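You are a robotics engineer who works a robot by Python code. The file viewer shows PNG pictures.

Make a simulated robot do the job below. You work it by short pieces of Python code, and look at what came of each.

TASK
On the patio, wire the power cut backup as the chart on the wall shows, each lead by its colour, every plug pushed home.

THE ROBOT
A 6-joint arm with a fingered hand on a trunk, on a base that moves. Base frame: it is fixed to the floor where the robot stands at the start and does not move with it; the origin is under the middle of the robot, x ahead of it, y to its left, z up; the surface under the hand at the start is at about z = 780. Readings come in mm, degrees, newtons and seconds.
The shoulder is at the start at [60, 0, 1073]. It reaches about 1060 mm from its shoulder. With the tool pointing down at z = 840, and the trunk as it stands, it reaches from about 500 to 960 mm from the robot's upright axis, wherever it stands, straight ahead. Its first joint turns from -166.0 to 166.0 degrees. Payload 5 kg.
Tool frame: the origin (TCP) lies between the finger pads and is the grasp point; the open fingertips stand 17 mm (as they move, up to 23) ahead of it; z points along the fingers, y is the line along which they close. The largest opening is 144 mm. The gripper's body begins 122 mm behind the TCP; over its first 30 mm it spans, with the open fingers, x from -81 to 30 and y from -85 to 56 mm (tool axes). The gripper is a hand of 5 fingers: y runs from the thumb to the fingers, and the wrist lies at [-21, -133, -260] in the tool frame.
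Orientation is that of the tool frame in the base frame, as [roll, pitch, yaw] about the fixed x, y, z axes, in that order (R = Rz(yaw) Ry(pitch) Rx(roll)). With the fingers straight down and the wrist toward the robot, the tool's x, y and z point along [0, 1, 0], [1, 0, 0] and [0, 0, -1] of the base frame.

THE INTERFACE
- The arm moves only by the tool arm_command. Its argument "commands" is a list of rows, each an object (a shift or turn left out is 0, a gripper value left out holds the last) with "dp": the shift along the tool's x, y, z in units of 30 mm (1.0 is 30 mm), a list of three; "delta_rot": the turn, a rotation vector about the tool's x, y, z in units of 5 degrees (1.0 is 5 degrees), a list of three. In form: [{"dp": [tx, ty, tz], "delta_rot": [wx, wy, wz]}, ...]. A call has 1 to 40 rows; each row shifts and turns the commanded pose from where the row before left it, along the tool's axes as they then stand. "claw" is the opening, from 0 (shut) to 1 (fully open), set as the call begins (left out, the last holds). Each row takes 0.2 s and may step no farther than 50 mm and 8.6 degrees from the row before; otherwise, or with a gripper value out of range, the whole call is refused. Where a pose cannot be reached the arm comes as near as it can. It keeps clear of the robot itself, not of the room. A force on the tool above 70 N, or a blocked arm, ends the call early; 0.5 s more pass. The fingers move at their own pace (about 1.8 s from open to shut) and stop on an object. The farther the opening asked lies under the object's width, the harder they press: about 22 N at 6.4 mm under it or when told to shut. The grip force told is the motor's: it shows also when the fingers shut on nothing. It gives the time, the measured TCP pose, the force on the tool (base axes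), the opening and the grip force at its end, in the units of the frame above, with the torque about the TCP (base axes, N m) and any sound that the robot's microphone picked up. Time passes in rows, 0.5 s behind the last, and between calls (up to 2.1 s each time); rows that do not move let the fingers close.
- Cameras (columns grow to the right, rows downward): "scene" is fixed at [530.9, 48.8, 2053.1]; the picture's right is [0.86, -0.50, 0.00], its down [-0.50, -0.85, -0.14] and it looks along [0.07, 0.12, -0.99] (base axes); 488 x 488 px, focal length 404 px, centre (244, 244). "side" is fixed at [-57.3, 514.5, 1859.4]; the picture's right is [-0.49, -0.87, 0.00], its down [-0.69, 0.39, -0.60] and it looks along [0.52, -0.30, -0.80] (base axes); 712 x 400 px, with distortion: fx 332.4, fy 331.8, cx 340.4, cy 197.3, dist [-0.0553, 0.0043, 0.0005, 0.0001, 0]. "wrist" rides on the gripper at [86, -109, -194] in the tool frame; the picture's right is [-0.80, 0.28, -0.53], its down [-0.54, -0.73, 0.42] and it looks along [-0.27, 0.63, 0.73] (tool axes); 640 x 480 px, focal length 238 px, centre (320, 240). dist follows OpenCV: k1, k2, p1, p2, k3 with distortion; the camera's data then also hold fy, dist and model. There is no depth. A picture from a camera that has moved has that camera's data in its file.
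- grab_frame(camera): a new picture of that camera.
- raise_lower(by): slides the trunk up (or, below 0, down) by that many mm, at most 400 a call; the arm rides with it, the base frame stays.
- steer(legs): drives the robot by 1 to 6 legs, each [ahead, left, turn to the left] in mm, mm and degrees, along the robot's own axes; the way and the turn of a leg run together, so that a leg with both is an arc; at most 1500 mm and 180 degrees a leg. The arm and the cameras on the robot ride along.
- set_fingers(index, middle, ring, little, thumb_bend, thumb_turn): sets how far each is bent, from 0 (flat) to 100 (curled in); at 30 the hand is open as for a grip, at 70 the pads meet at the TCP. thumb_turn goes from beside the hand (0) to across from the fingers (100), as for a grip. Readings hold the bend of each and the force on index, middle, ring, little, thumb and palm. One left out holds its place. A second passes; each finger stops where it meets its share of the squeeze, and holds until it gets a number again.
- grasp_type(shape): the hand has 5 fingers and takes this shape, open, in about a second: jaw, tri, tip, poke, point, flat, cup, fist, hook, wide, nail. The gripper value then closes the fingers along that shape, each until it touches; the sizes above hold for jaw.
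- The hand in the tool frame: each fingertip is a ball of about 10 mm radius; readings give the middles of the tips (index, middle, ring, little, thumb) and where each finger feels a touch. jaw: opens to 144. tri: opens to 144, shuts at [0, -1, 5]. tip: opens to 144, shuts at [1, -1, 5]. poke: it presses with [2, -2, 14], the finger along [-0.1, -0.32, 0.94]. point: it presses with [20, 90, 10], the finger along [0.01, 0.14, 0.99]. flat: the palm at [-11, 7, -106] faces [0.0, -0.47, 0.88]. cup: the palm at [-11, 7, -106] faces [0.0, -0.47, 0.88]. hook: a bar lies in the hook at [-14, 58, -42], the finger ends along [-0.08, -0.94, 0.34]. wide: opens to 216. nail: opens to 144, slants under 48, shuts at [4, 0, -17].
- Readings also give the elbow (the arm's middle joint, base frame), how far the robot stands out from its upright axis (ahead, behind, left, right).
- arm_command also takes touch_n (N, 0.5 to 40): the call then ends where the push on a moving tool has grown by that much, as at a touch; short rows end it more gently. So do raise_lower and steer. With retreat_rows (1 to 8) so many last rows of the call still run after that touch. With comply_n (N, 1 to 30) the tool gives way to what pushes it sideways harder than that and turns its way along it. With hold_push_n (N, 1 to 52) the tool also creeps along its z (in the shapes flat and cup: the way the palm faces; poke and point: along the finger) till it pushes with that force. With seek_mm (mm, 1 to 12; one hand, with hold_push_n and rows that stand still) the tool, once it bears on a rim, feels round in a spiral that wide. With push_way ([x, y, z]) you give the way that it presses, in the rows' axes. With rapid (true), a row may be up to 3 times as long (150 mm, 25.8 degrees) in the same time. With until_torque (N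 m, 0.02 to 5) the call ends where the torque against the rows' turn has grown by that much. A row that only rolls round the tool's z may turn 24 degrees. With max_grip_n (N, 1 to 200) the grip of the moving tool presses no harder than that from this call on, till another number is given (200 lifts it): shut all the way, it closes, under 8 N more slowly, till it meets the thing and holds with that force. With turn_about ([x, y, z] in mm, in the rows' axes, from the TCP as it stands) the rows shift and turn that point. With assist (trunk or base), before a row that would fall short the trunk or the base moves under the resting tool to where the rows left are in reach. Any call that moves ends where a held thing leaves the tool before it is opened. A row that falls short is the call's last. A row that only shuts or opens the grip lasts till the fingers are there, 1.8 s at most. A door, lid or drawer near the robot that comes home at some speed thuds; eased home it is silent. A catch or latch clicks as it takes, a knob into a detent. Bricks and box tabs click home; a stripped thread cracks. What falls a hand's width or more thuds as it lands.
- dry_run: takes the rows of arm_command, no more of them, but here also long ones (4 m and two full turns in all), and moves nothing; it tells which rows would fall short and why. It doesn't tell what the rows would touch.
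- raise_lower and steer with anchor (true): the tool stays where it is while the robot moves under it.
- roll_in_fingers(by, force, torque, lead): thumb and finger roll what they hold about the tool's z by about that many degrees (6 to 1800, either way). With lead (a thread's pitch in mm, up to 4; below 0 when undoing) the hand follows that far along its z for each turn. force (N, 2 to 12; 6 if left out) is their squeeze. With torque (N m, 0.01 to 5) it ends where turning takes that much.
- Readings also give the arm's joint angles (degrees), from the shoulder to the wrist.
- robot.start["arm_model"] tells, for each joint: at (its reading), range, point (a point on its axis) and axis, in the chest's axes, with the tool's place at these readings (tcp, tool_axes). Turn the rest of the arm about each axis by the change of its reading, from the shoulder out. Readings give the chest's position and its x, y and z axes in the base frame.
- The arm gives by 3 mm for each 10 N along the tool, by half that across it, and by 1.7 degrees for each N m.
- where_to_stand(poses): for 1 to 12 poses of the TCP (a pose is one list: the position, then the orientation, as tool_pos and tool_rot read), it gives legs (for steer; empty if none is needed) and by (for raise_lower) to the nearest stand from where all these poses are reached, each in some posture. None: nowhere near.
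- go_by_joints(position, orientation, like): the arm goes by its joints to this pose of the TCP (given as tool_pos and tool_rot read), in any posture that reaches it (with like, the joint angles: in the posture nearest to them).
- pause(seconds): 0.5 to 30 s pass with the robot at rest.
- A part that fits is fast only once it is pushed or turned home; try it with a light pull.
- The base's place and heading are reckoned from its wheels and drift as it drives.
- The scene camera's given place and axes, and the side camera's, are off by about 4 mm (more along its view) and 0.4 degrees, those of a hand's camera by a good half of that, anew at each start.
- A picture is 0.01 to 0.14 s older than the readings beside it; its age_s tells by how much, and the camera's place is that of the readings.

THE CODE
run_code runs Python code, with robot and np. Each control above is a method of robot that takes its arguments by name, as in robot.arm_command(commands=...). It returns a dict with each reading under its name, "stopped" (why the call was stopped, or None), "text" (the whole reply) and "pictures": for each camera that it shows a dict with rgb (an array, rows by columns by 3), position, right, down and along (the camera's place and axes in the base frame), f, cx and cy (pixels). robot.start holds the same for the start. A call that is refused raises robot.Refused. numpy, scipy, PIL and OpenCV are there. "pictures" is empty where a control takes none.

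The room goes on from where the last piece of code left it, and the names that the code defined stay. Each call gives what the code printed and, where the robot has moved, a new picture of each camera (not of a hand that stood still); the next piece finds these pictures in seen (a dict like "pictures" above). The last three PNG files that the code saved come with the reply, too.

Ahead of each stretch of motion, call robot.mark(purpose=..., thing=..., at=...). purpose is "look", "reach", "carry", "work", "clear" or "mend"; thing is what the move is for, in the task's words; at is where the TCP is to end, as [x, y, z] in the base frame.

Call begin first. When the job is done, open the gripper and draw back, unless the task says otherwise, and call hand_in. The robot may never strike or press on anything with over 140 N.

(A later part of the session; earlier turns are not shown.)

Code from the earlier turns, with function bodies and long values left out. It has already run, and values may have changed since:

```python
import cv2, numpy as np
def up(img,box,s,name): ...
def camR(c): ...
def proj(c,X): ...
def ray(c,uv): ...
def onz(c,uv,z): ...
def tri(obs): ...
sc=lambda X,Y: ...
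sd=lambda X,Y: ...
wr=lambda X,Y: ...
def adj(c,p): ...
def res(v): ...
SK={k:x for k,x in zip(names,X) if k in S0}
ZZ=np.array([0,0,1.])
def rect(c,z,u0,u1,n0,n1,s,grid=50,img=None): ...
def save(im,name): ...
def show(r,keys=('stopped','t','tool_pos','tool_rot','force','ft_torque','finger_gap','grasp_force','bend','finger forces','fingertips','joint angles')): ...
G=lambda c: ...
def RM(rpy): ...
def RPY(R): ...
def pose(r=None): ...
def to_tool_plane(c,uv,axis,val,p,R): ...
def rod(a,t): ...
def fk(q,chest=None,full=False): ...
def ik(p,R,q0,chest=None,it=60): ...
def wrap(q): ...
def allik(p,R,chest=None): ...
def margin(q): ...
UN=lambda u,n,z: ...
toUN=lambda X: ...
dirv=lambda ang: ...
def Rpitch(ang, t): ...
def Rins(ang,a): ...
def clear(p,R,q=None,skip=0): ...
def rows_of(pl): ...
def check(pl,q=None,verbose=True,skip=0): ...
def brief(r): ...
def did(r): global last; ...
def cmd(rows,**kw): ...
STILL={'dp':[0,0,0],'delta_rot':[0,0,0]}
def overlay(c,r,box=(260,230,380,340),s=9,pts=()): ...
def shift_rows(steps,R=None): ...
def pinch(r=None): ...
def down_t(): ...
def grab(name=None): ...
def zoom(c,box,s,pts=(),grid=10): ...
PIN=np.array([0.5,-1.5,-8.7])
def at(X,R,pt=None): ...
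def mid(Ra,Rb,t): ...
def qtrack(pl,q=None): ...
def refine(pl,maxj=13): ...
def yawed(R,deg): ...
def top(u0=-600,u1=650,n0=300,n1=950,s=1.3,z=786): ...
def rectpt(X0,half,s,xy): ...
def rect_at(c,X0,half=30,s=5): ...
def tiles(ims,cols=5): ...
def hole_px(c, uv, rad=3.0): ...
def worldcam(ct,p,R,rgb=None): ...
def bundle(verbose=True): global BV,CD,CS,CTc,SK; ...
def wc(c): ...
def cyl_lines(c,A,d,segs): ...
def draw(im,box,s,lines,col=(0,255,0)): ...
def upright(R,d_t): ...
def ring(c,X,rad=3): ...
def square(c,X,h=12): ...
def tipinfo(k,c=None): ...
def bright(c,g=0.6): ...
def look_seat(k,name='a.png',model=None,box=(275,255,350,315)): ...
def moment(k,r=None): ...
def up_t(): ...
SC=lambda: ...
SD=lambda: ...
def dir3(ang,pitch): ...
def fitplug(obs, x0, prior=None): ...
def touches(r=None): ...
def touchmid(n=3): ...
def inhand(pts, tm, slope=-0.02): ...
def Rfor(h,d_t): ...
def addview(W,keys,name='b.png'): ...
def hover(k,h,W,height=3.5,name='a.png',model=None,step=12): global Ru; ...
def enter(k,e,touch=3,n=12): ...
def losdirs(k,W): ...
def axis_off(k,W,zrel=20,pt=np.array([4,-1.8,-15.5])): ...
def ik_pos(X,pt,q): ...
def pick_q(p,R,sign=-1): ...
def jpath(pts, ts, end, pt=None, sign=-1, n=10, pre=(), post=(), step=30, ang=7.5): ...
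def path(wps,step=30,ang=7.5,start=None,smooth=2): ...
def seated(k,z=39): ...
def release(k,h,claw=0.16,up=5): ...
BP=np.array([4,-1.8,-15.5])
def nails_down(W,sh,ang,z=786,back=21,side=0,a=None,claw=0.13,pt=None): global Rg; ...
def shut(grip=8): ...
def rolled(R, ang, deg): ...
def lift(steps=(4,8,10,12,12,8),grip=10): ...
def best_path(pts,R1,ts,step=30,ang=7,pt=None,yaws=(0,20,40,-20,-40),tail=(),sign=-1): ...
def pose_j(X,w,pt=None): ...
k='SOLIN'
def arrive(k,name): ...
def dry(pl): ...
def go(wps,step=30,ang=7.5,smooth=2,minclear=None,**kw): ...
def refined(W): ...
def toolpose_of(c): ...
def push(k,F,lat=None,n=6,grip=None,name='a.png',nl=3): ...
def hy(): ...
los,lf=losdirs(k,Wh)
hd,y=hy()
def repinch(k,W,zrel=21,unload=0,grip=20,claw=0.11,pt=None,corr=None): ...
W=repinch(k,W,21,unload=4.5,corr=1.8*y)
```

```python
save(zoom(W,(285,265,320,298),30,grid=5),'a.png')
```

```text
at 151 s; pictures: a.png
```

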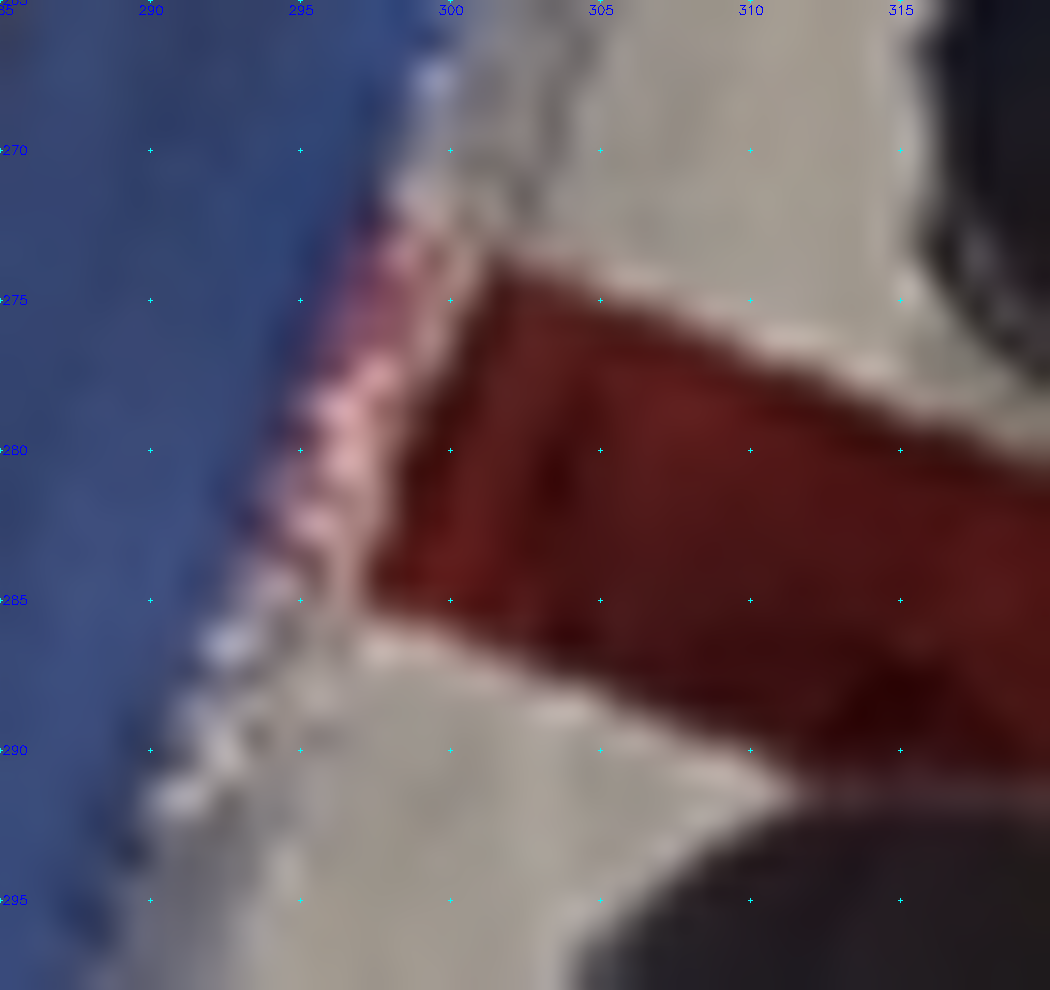

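```python
def home(k,F=12,e=None,grip=20,n=6):
    hd,y=hy(); e=np.zeros(3) if e is None else e
    cmd(shift_rows([e/2]*2)+[STILL]*2,claw=0.0,max_grip_n=grip)
    return push(k,F,-0.12*F*y-0.04*F*hd,n=n,name='b.png')
W=home(k,12,e=1.0*ZZ)
W=release(k,56)
save(top(-250,100,400,750,3.5),'c.png')
```

```text
t 152.7 unz [-196.92  822.75  850.2 ] rot [179.8, 68.1, 167.5] F(unz) [ 0.02  0.85 -0.6 ] T [0.04, -0.07, -0.04] gap 6.8 grip 20.1 ff [16.2, 0.0, 0.0, 0.0, 15.7, 0.0] stop None ['mean force: [-0.49, 0.68, -0.01]', 'touch: [[4.1, 5.2, -14.8], -, -, -, [2.9, -6.7, -16.9]]', "joints allow a turn about the tool's z of: [140.0, -20.0]"]
t 154.0 unz [-196.25  823.35  848.  ] rot [179.0, 68.2, 166.7] F(unz) [-1.58 -0.45 11.1 ] T [0.12, 0.16, -0.03] gap 7.0 grip 19.9 ff [17.5, 0.1, 0.0, 0.0, 16.9, 0.1] stop None ['mean force: [-0.45, 1.36, 11.78]', 'touch: [[4.0, 5.5, -16.0], -, -, -, [1.0, -5.9, -17.2]]', "joints allow a turn about the tool's z of: [130.0, -20.0]"]
tip [  3.92   8.05 -13.25] F along h,y [-1.26  1.06] mean [-0.73  1.23] 
t 156.7 unz [-215.16  792.55  862.5 ] rot [-179.4, 68.1, 168.3] F(unz) [-0.    0.54  0.1 ] T [0.01, -0.02, -0.01] gap 23.9 grip 0.2 ff [0.0, 0.0, 0.0, 0.0, 0.1, 0.0] stop None ["joints allow a turn about the tool's z of: [150.0, -20.0]"]
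at 157 s; pictures: scene, wrist, side, b.png, a.png, c.png
```

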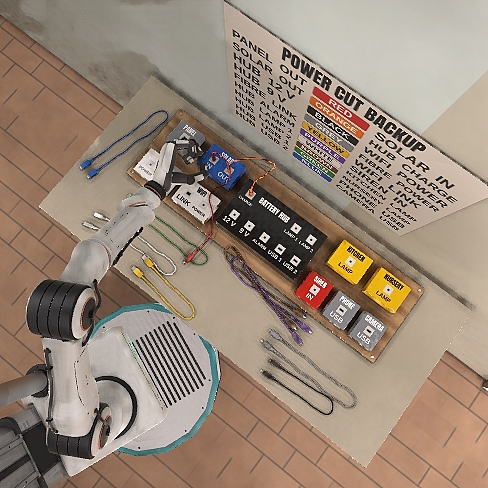

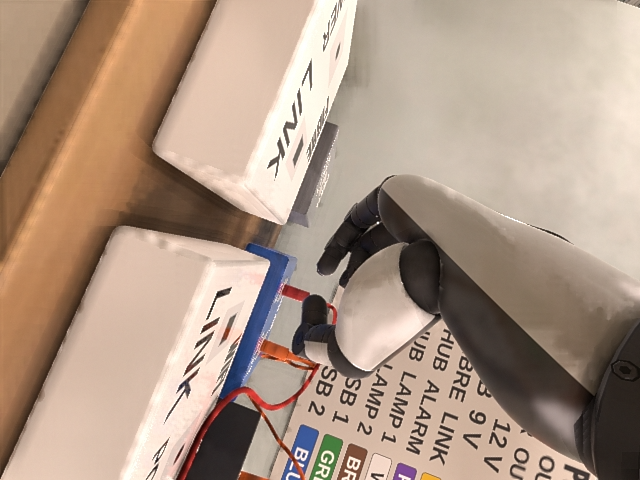

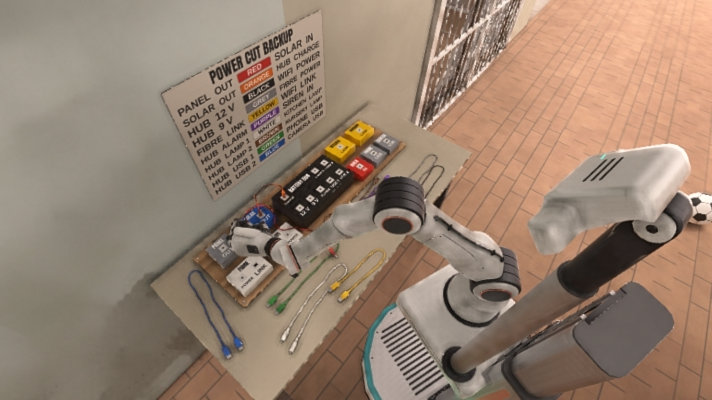

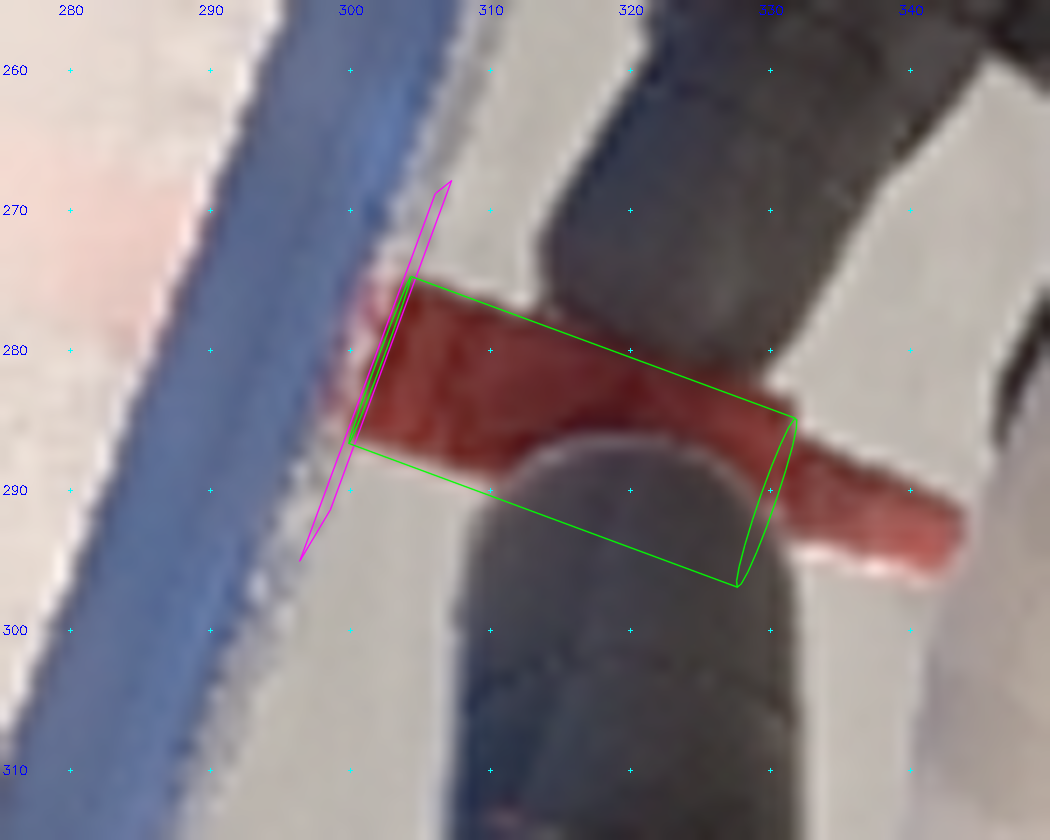

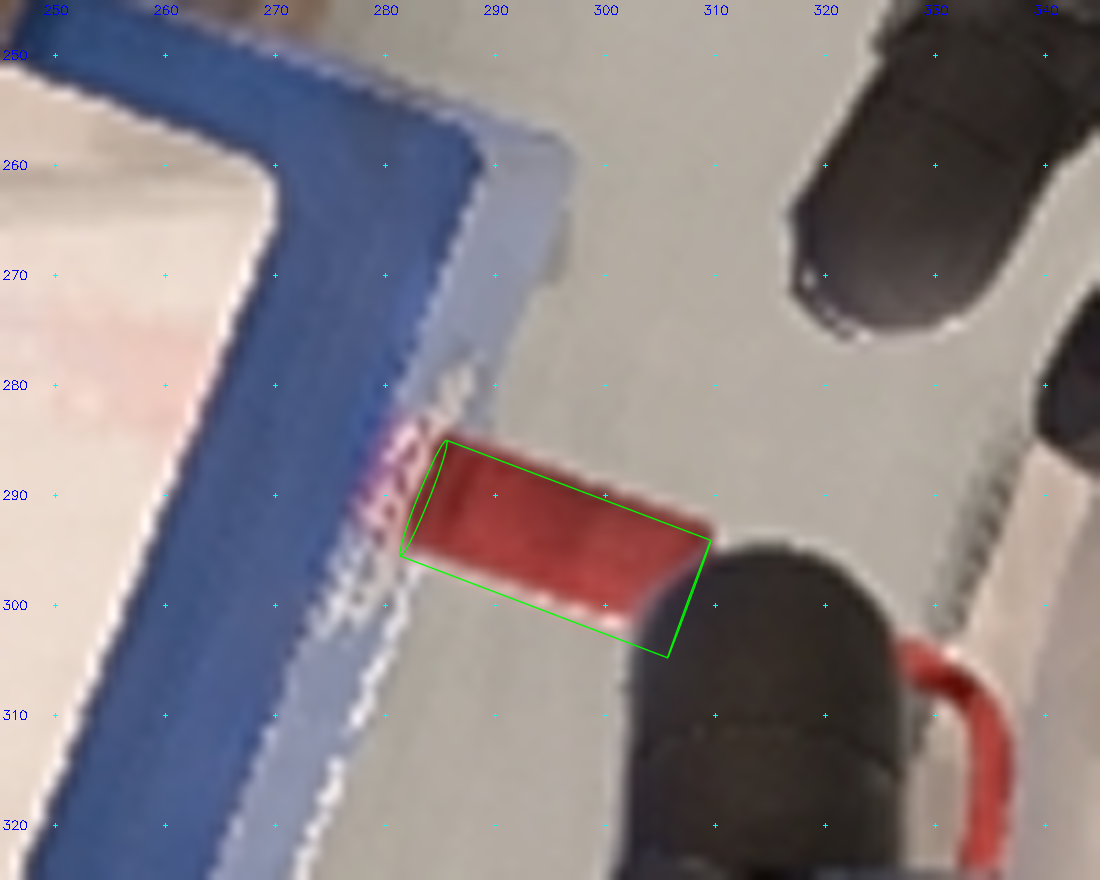

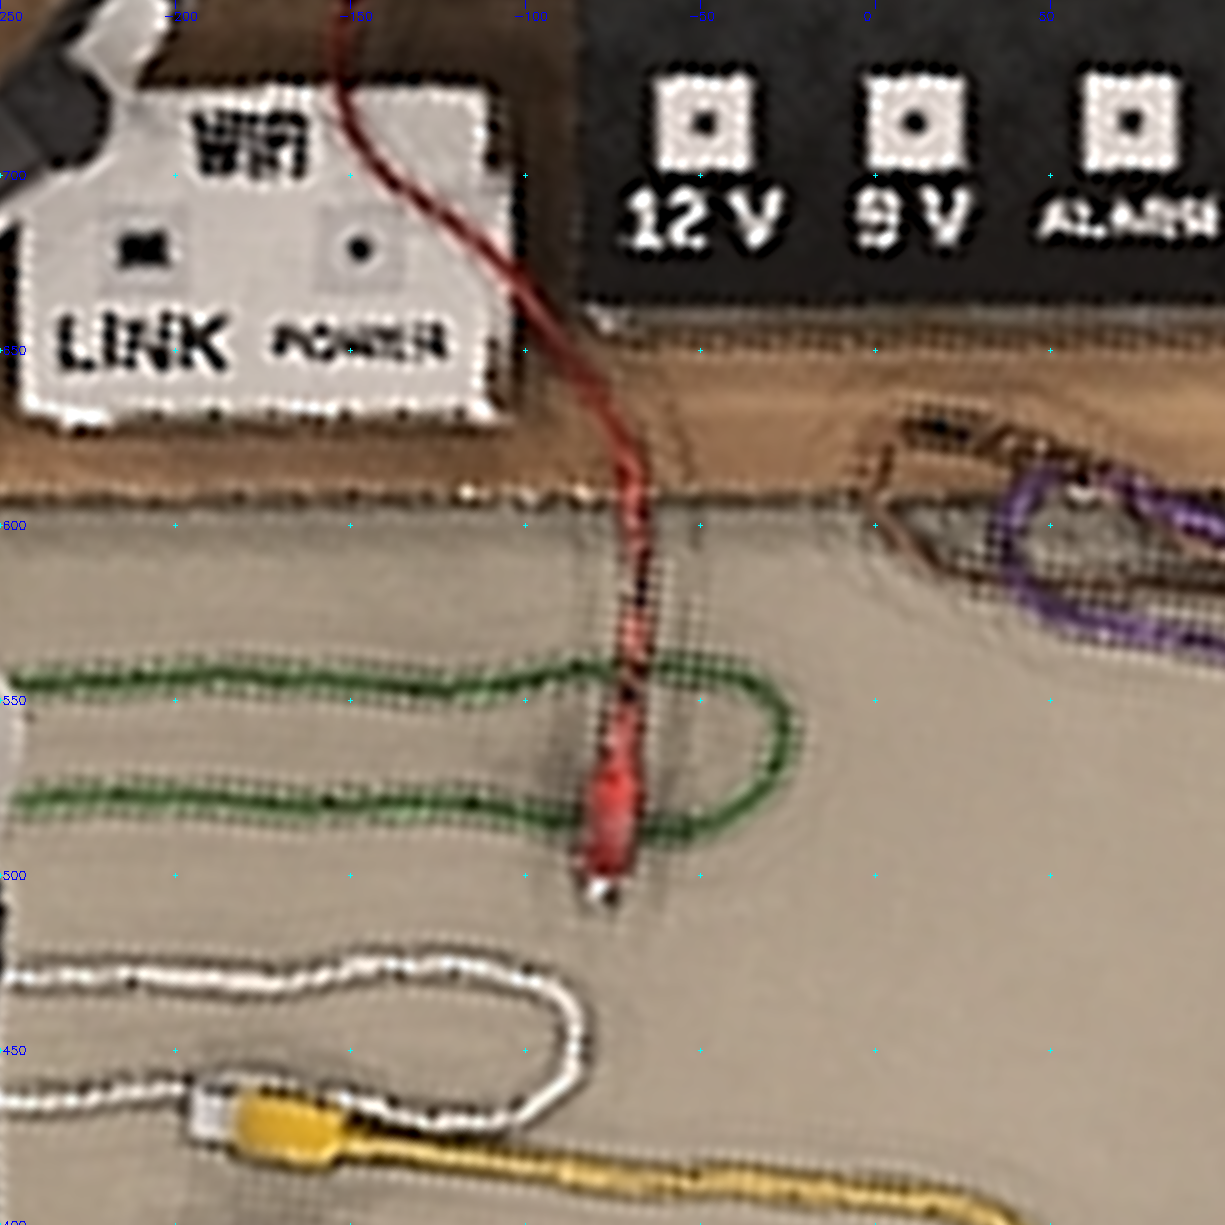

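```python
LOSt=(PIN-CTc['position'])/np.linalg.norm(PIN-CTc['position'])
def hoverpose(sh,ang,a=25,z=787,back=21,dist=45,roll=0):
    R=Rpitch(ang,a); R=rolled(R,ang,roll) if roll else R
    return at(UN(sh[0],sh[1],z)-back*dirv(ang)-dist*(R@LOSt)+6*ZZ,R)
def reach(thing,sh,ang,pts,ts,a=25,z=787,roll=0,dist=45,claw=0.14,step=38,sign=-1,minclear=8):
    end=hoverpose(sh,ang,a,z,dist=dist,roll=roll)
    robot.mark(purpose='reach',thing=thing,at=hoverpose(sh,ang,a,z-6,dist=0,roll=roll)[0].round().tolist())
    r=go(jpath(pts,ts,end,sign=sign),step=step,ang=8,claw=claw,minclear=minclear)
    W=grab(thing); c=wc(W); X=UN(sh[0],sh[1],z)-14*dirv(ang); a_=toUN(X)
    save(rect(c,z,round(a_[0])-50,round(a_[0])+50,round(a_[1])-50,round(a_[1])+50,10,grid=10),'a.png'); return W
Ssc=SC()
W=reach('red lead, second plug',(-77,499),-97,[UN(-215,755,950),UN(-120,600,935)],[.15,.75],a=20,z=790)
save(zoom(W,(275,258,350,318),14),'b.png')
```

```text
rows 22 ik True margin 20 jump 13 |j6|min 50 clear (21.1, 0) end [ -15.   36.  100. -116.  -82.   97.]
t 162.0 unz [-57.67 511.33 826.9 ] rot [179.8, -19.9, -165.6] F(unz) [ 0.04 -0.45 -0.8 ] T [0.04, -0.01, -0.01] gap 19.8 grip 0.0 ff [0.0, 0.0, 0.1, 0.0, 0.1, 0.1] stop None ["joints allow a turn about the tool's z of: [70.0, -160.0]"]
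at 162 s; pictures: scene, wrist, side, a.png, b.png
```

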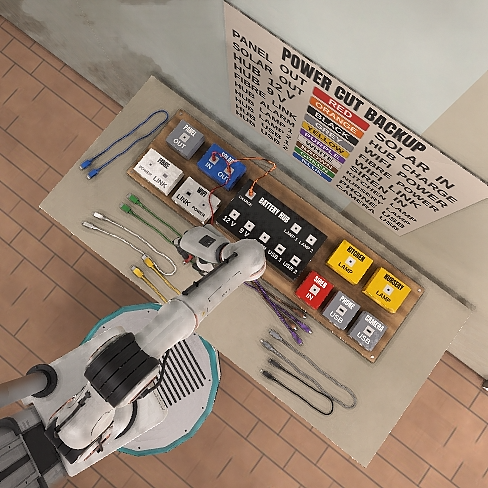

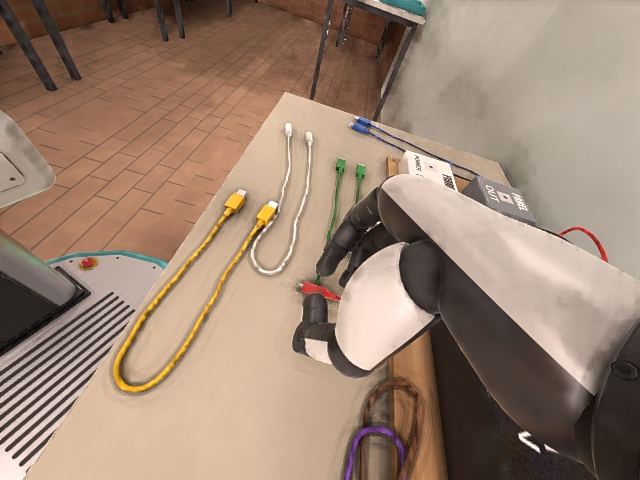

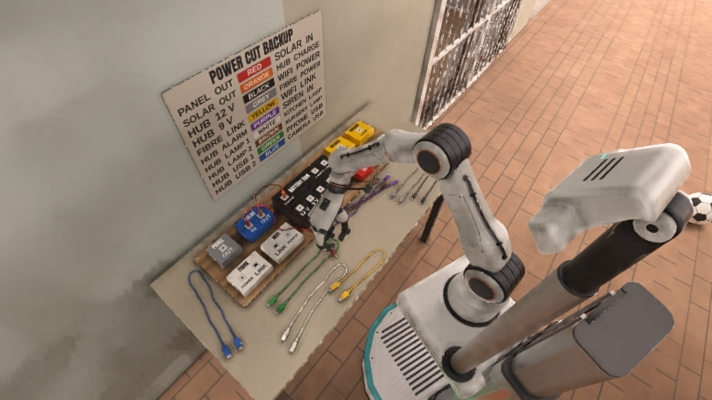

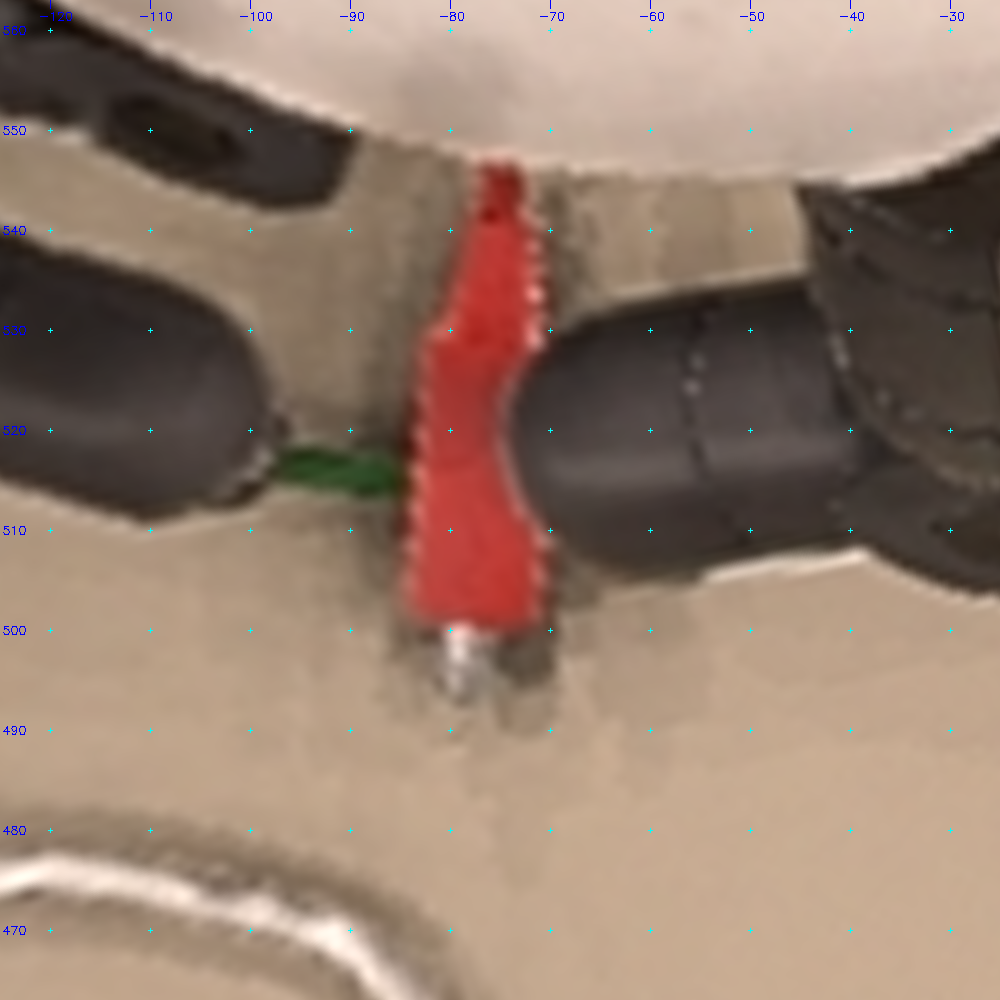

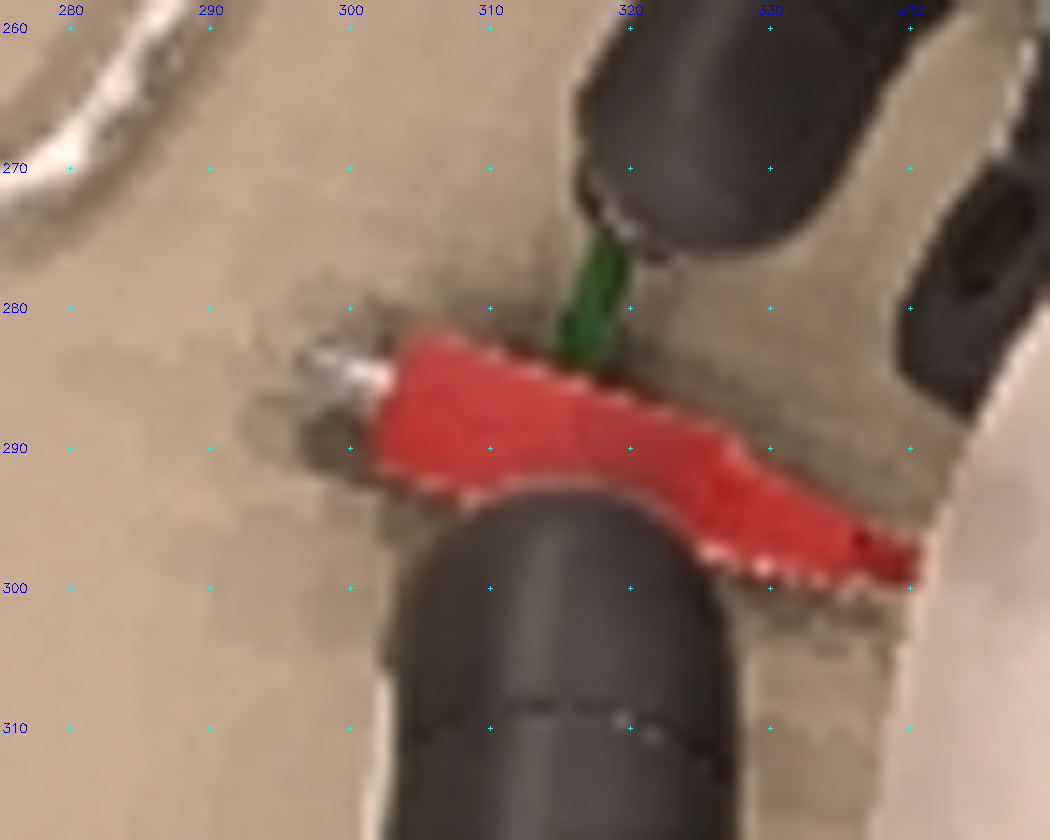

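```python
Wd=nails_down(W,(-77.5,501),-95.5,z=787,a=20,back=21)
```

```text
rows 6 ik True margin 46 jump 1 |j6|min 78 clear (7.5, 14) end [ -17.   42.   98. -116.  -78.   93.]
t 163.5 unz [-76.8  520.33 785.2 ] rot [180.0, -20.0, -163.8] F(unz) [-0.06  0.67 -0.2 ] T [0.01, 0.01, 0.02] gap 19.8 grip 0.0 ff [0.1, 0.0, 0.0, 0.1, 0.0, 0.1] stop None ["joints allow a turn about the tool's z of: [70.0, -160.0]"]
t 164.5 unz [-75.72 519.79 780.9 ] rot [-180.0, -19.9, -164.0] F(unz) [0.17 0.15 0.3 ] T [0.02, 0.01, -0.01] gap 19.8 grip 0.1 ff [0.0, 0.1, 0.0, 0.1, 0.0, 0.1] stop None ['mean force: [0.09, 0.12, -0.17]', "joints allow a turn about the tool's z of: [70.0, -160.0]"]
pin [-73.98 522.12 789.25]
at 165 s; pictures: scene, wrist, side, a.png
```

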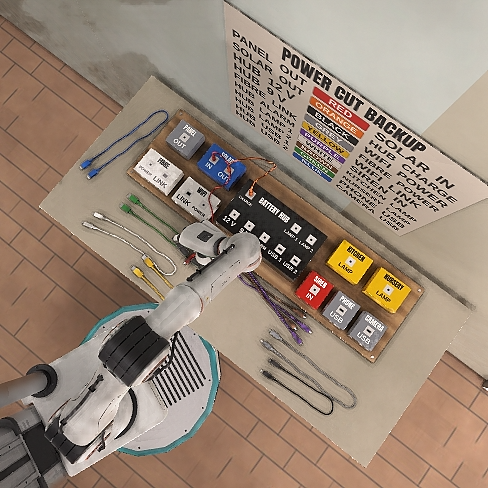

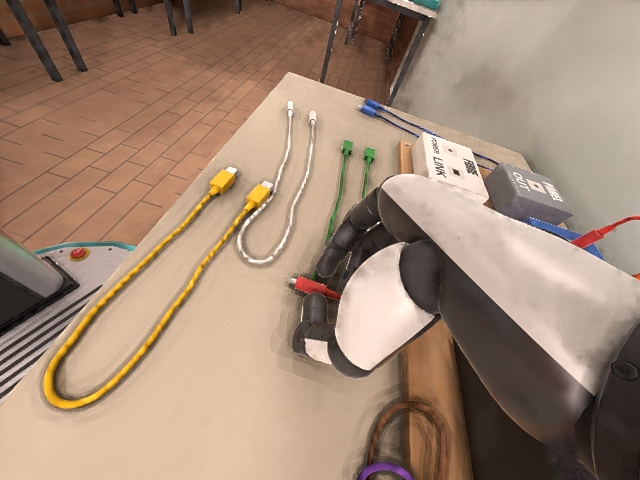

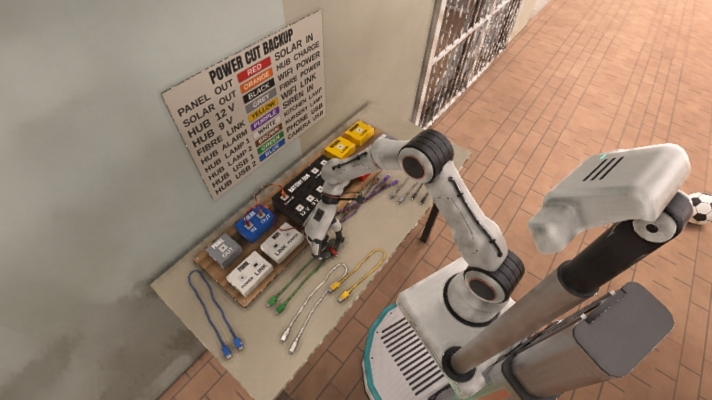

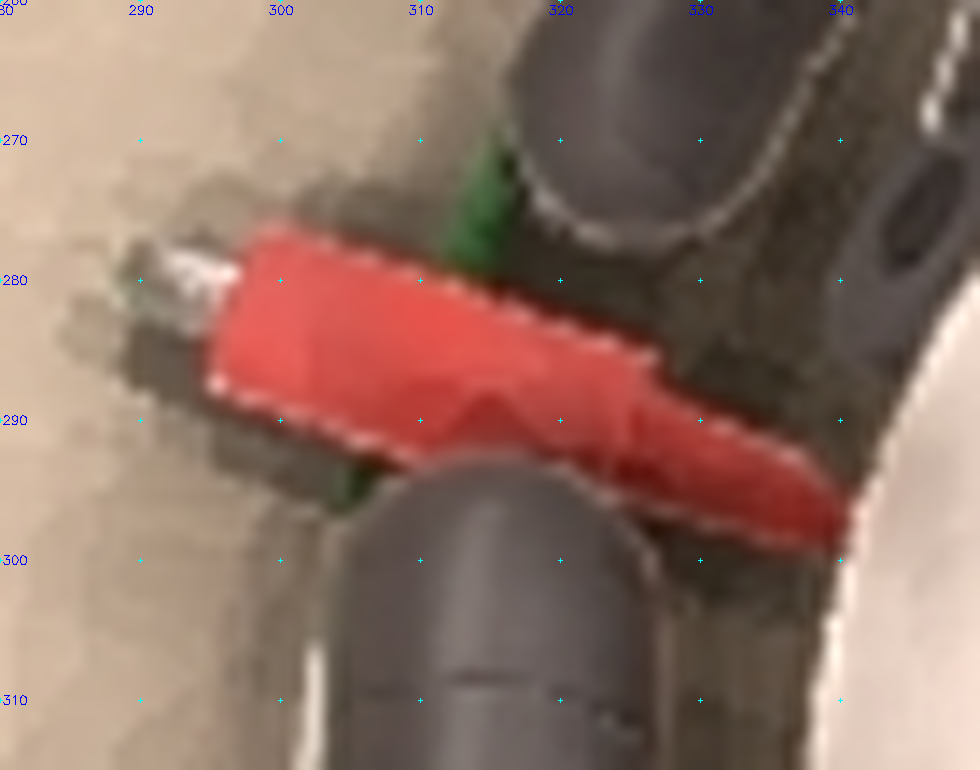

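```python
r=cmd(shift_rows([-1.0*ZZ]*4),touch_n=2); p,R=pose(); print('pin',toUN(p+R@PIN))
Ws=shut(10)
robot.mark(purpose='carry',thing='red lead, second plug to PANEL OUT',at=(SK['PANEL']+15*ZZ).round().tolist())
W=lift(grip=12)
```

```text
t 165.9 unz [-76.11 521.24 776.2 ] rot [-180.0, -19.9, -164.0] F(unz) [-1.15  0.35 -0.9 ] T [0.02, 0.02, -0.03] gap 19.8 grip 0.1 ff [0.0, 0.1, 0.0, 0.1, 0.1, 0.0] stop None ["joints allow a turn about the tool's z of: [70.0, -160.0]"]
pin [-74.38 523.57 784.55]
t 168.7 unz [-76.58 520.89 775.3 ] rot [-180.0, -19.9, -164.0] F(unz) [0.09 1.04 2.3 ] T [-0.01, 0.01, 0.04] gap 7.2 grip 9.1 ff [8.9, 0.0, 0.0, 0.0, 9.3, 0.0] stop None ['mean force: [0.81, 0.23, 1.96]', 'touch: [[3.9, 4.2, -14.6], -, -, -, [2.7, -7.6, -16.8]]', "joints allow a turn about the tool's z of: [70.0, -160.0]"]
pin [-74.84 523.22 783.65]
t 170.3 unz [-76.5  520.53 827.3 ] rot [-180.0, -19.8, -164.0] F(unz) [0.54 0.54 1.1 ] T [-0.02, -0.01, 0.0] gap 6.0 grip 12.6 ff [8.9, 0.0, 0.1, 0.0, 9.2, 0.0] stop None ['touch: [[4.1, 5.2, -15.4], -, -, -, [3.2, -6.6, -16.9]]', "joints allow a turn about the tool's z of: [70.0, -160.0]"]
at 170 s; pictures: scene, wrist, side, b.png, a.png
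```

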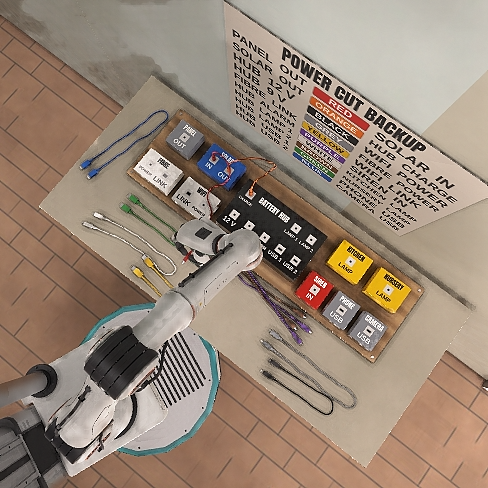

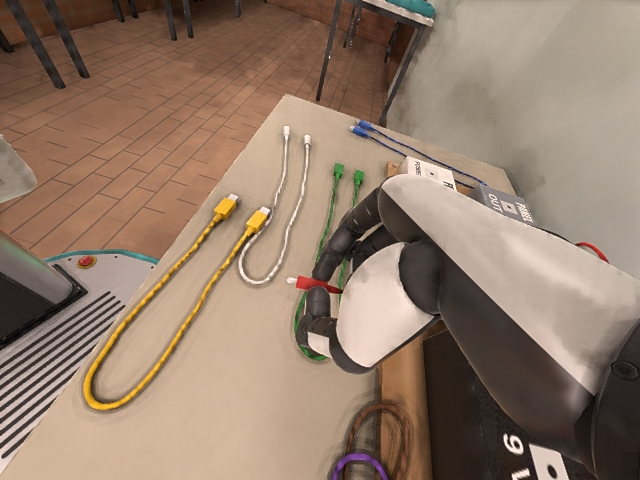

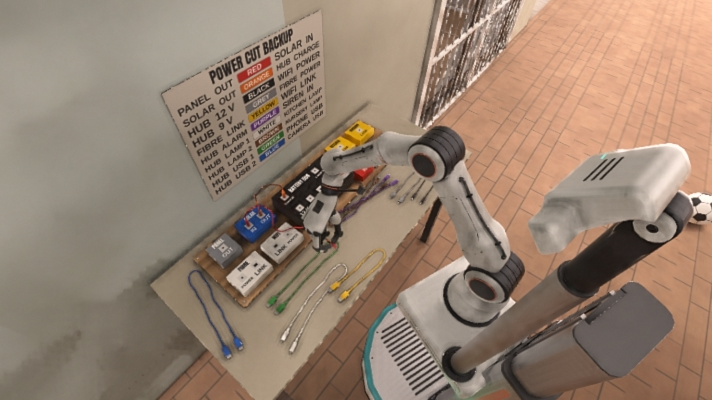

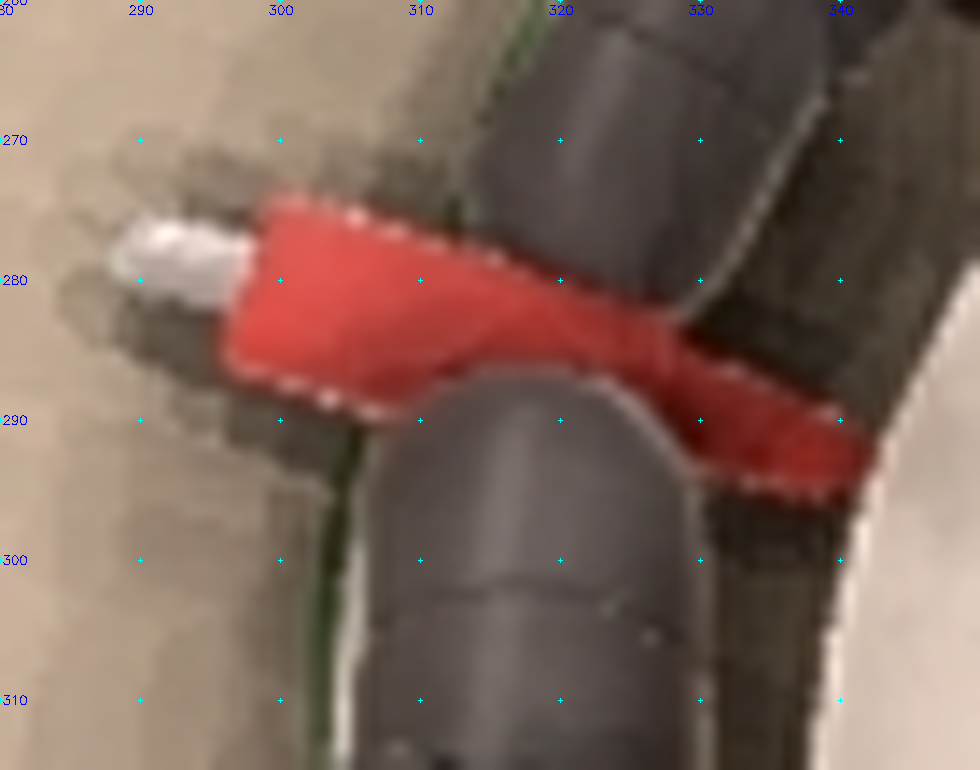

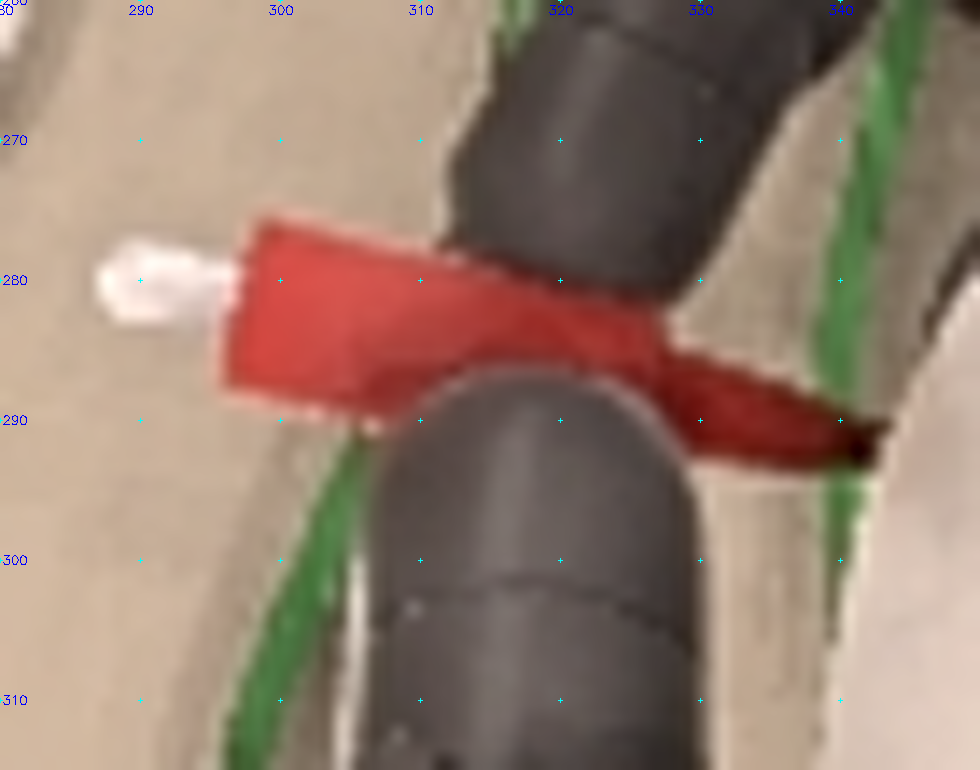

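```python
tm=touchmid(2)
sh_t,d_t=inhand([(9.2,(287,279.8)),(0,(297.2,281.7)),(-39,(338,290.8))],tm,slope=-0.08); tip_t=sh_t+9.5*d_t
k='PANEL'
def dress(k,h,via,ts,high,low,step=30,run=True):
    Ri=Rfor(h,d_t); end=at(SK[k]+42*ZZ,Ri,tip_t)
    wps=jpath(list(via)+[high],ts,at(low,Ri),post=[end])
    if not run: check(refine(path(wps,step,7))); return
    go(wps,step=step,ang=7,minclear=8); return arrive(k,k)
for h in (60,75): dress(k,h,[UN(-120,600,980),UN(-220,770,1100)],[.25,.6,.85],UN(-300,862,1080),UN(-335,868,935),run=False)
```

```text
in hand [22.11 -3.37 -4.45 30.06 -0.09] grip at -22.0 res [ 0.79 -0.3  -0.83  0.13  0.14 -0.28  0.58 -0.59 -0.22]
rows 29 ik True margin 22 jump 12 |j6|min 27 clear (26.9, 12) end [-54.  45.  89.  50. -33. -88.]
rows 27 ik True margin 31 jump 9 |j6|min 21 clear (26.9, 12) end [-48.  43.  93.   5. -30. -57.]
at 170 s; pictures: none, as the robot has not moved
```

```python
W=dress(k,62,[UN(-120,600,980),UN(-220,770,1100)],[.25,.6,.85],UN(-300,862,1080),UN(-335,868,935))
```

```text
rows 29 ik True margin 23 jump 12 |j6|min 25 clear (26.9, 12) end [-53.  45.  90.  44. -32. -85.]
t 177.2 unz [-319.24  822.82  903.1 ] rot [170.8, 59.6, 166.1] F(unz) [-0.67 -0.6   0.7 ] T [0.0, -0.02, 0.0] gap 5.9 grip 11.9 ff [9.1, 0.0, 0.0, 0.0, 8.9, 0.1] stop None ['touch: [[4.9, 4.6, -14.8], -, -, -, [3.3, -7.2, -16.1]]', "joints allow a turn about the tool's z of: [120.0, -10.0]"]
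at 177 s; pictures: scene, wrist, side, b.png, a.png, c.png
```

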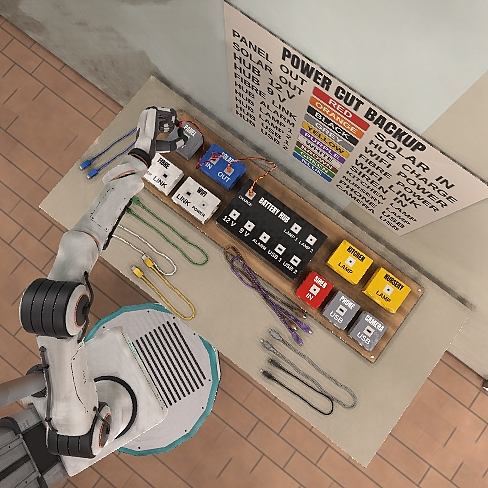

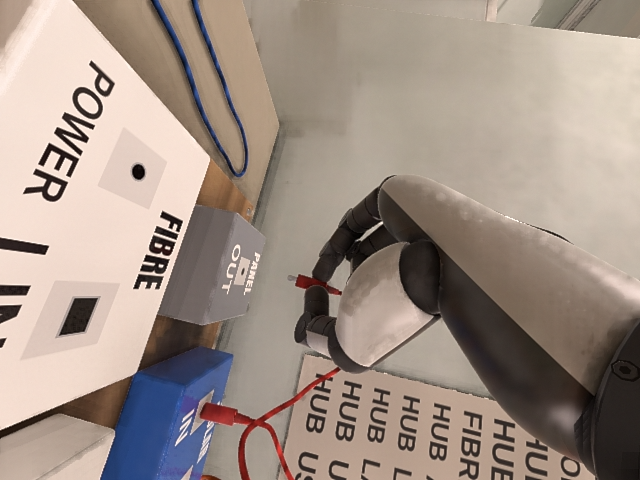

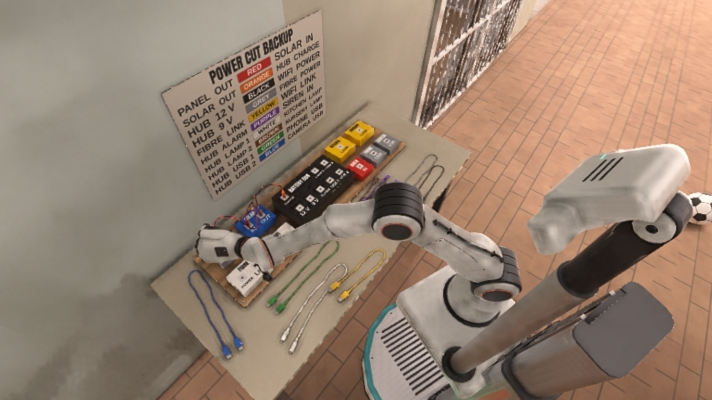

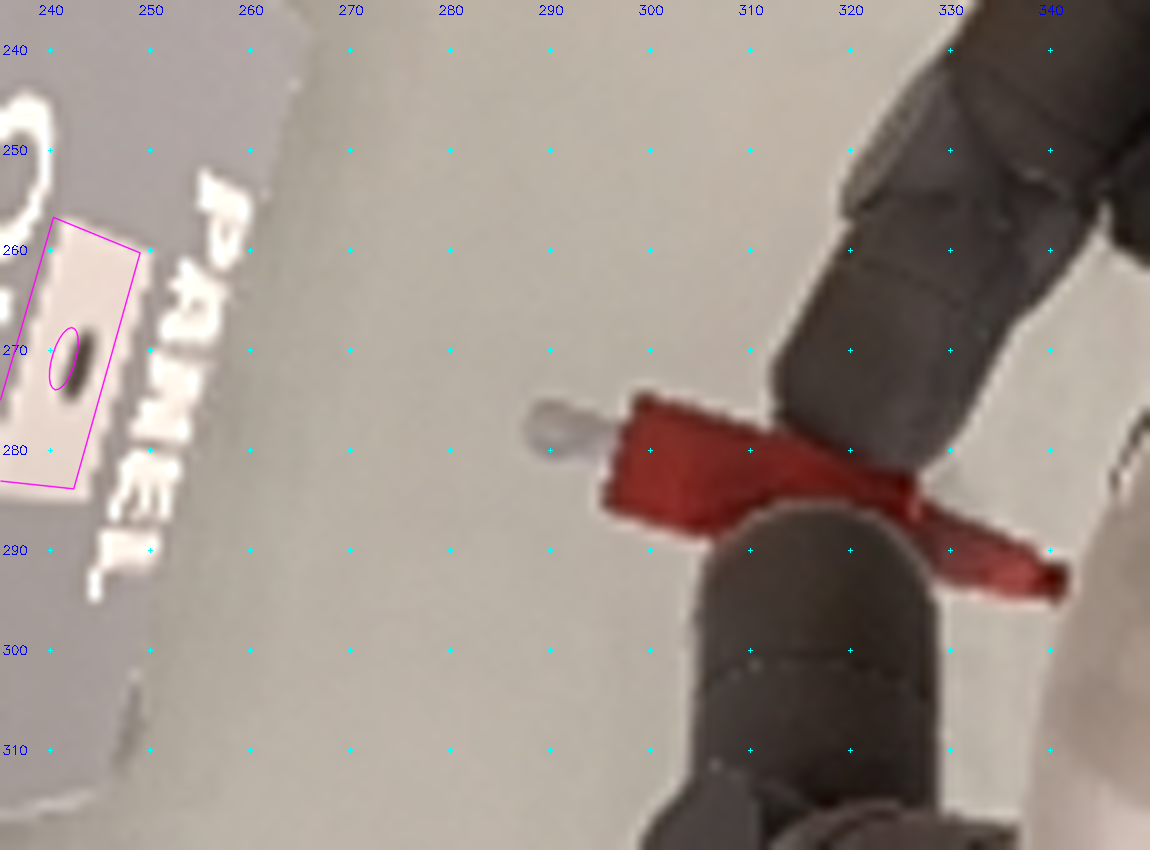

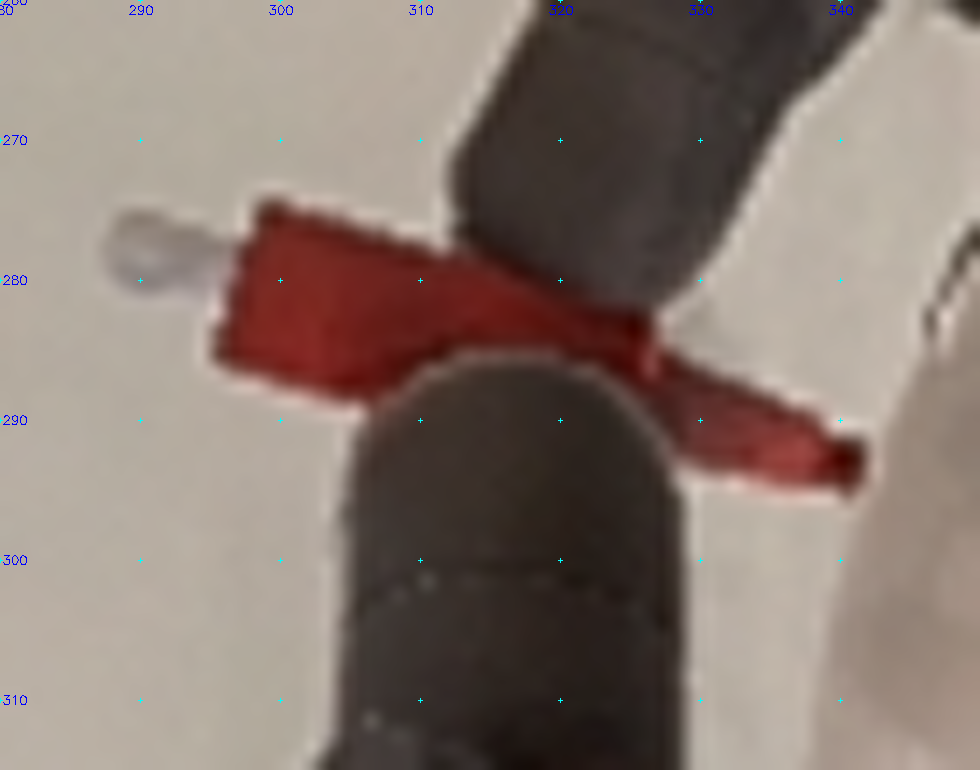

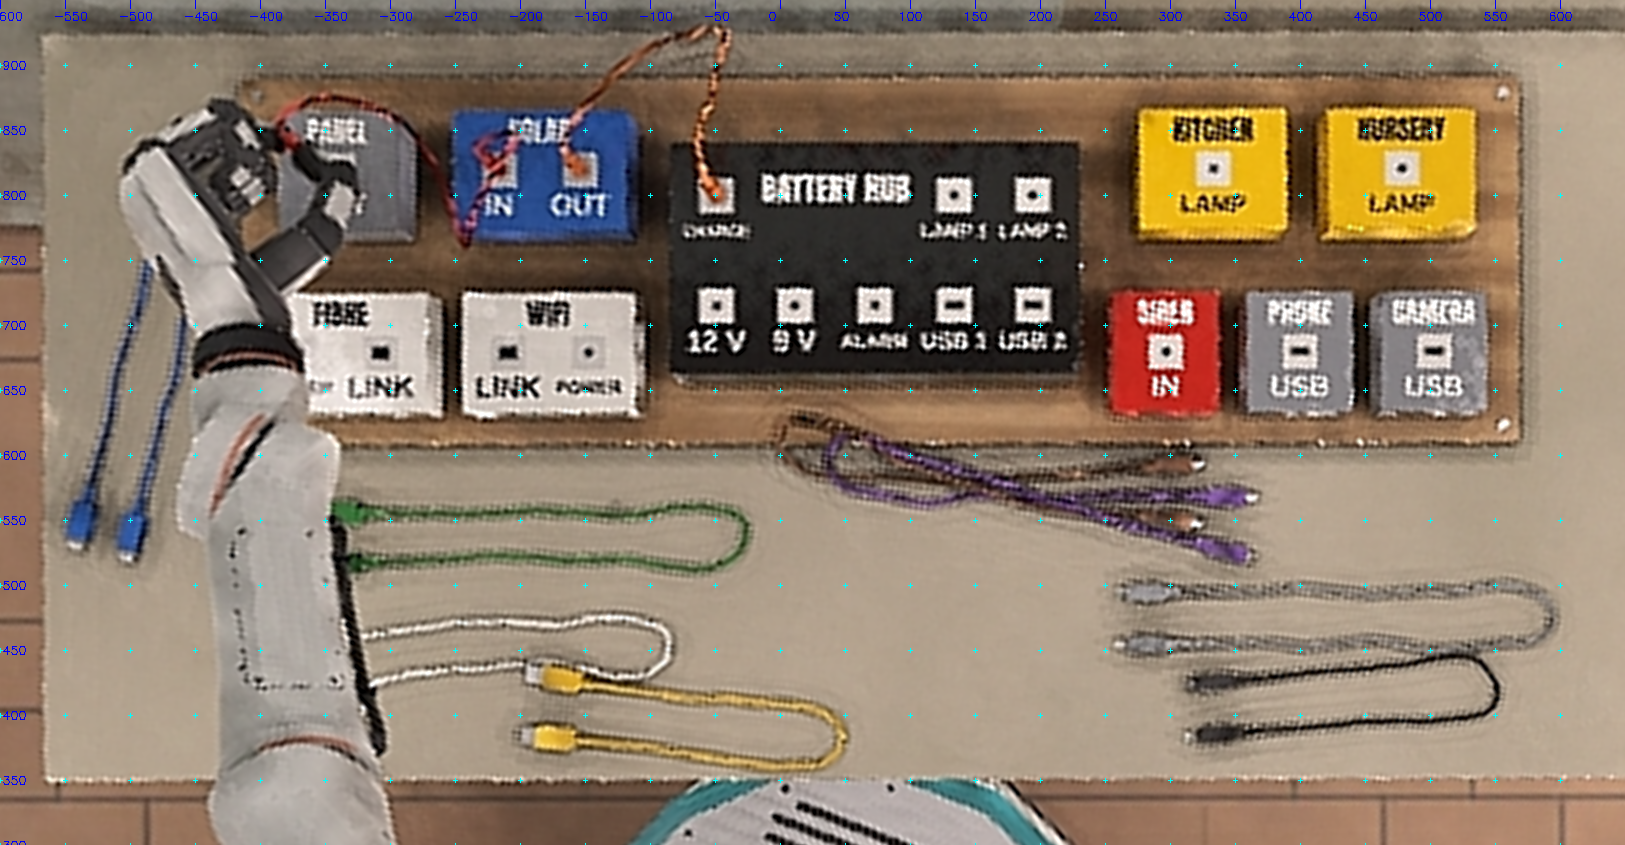

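```python
addview(W,['PANEL','FPOW','FLINK'],None); bundle(False); refined(W)
tm=touchmid(3)
sh_t,d_t=inhand([(9.2,(287.3,277.3)),(0,(296.9,279.7)),(-39,(337.8,292.0))],tm,slope=-0.04); tip_t=sh_t+9.5*d_t
Wh=hover(k,62,W)
```

```text
PANEL [1.57 0.85] 14 True
FPOW [3.31 1.34] 162 True
FLINK [2.73 2.54] 865 True
cost 22.3 n 268 hand [-0.43  1.69 -0.28  0.14 -0.02  0.04] +- [0.39 0.47 0.45 0.07 0.07 0.07] th 0.07
pose fix [-0.18 -0.24 -0.9 ] [-0.   -0.02  0.  ]
in hand [23.3  -2.53 -6.   25.81 -0.04] grip at -21.9 res [ 0.52 -0.43  0.2   0.52 -0.59 -0.49  0.64 -0.26 -0.19]
rows 6 ik True margin 57 jump 2 |j6|min 32 clear (23.5, 1) end [-54.  50.  89.  46. -39. -86.]
t 178.8 unz [-317.63  824.98  863.4 ] rot [173.4, 63.9, 167.8] F(unz) [-0.74  0.3  -0.8 ] T [0.0, -0.01, -0.02] gap 5.9 grip 12.0 ff [9.1, 0.0, 0.0, 0.0, 8.9, 0.0] stop None ['touch: [[5.3, 5.4, -15.0], -, -, -, [2.6, -6.4, -15.0]]', "joints allow a turn about the tool's z of: [110.0, -10.0]"]
tip-hole [0.34 0.64 2.18] [-0.01  0.   -1.  ]
at 179 s; pictures: scene, wrist, side, a.png
```

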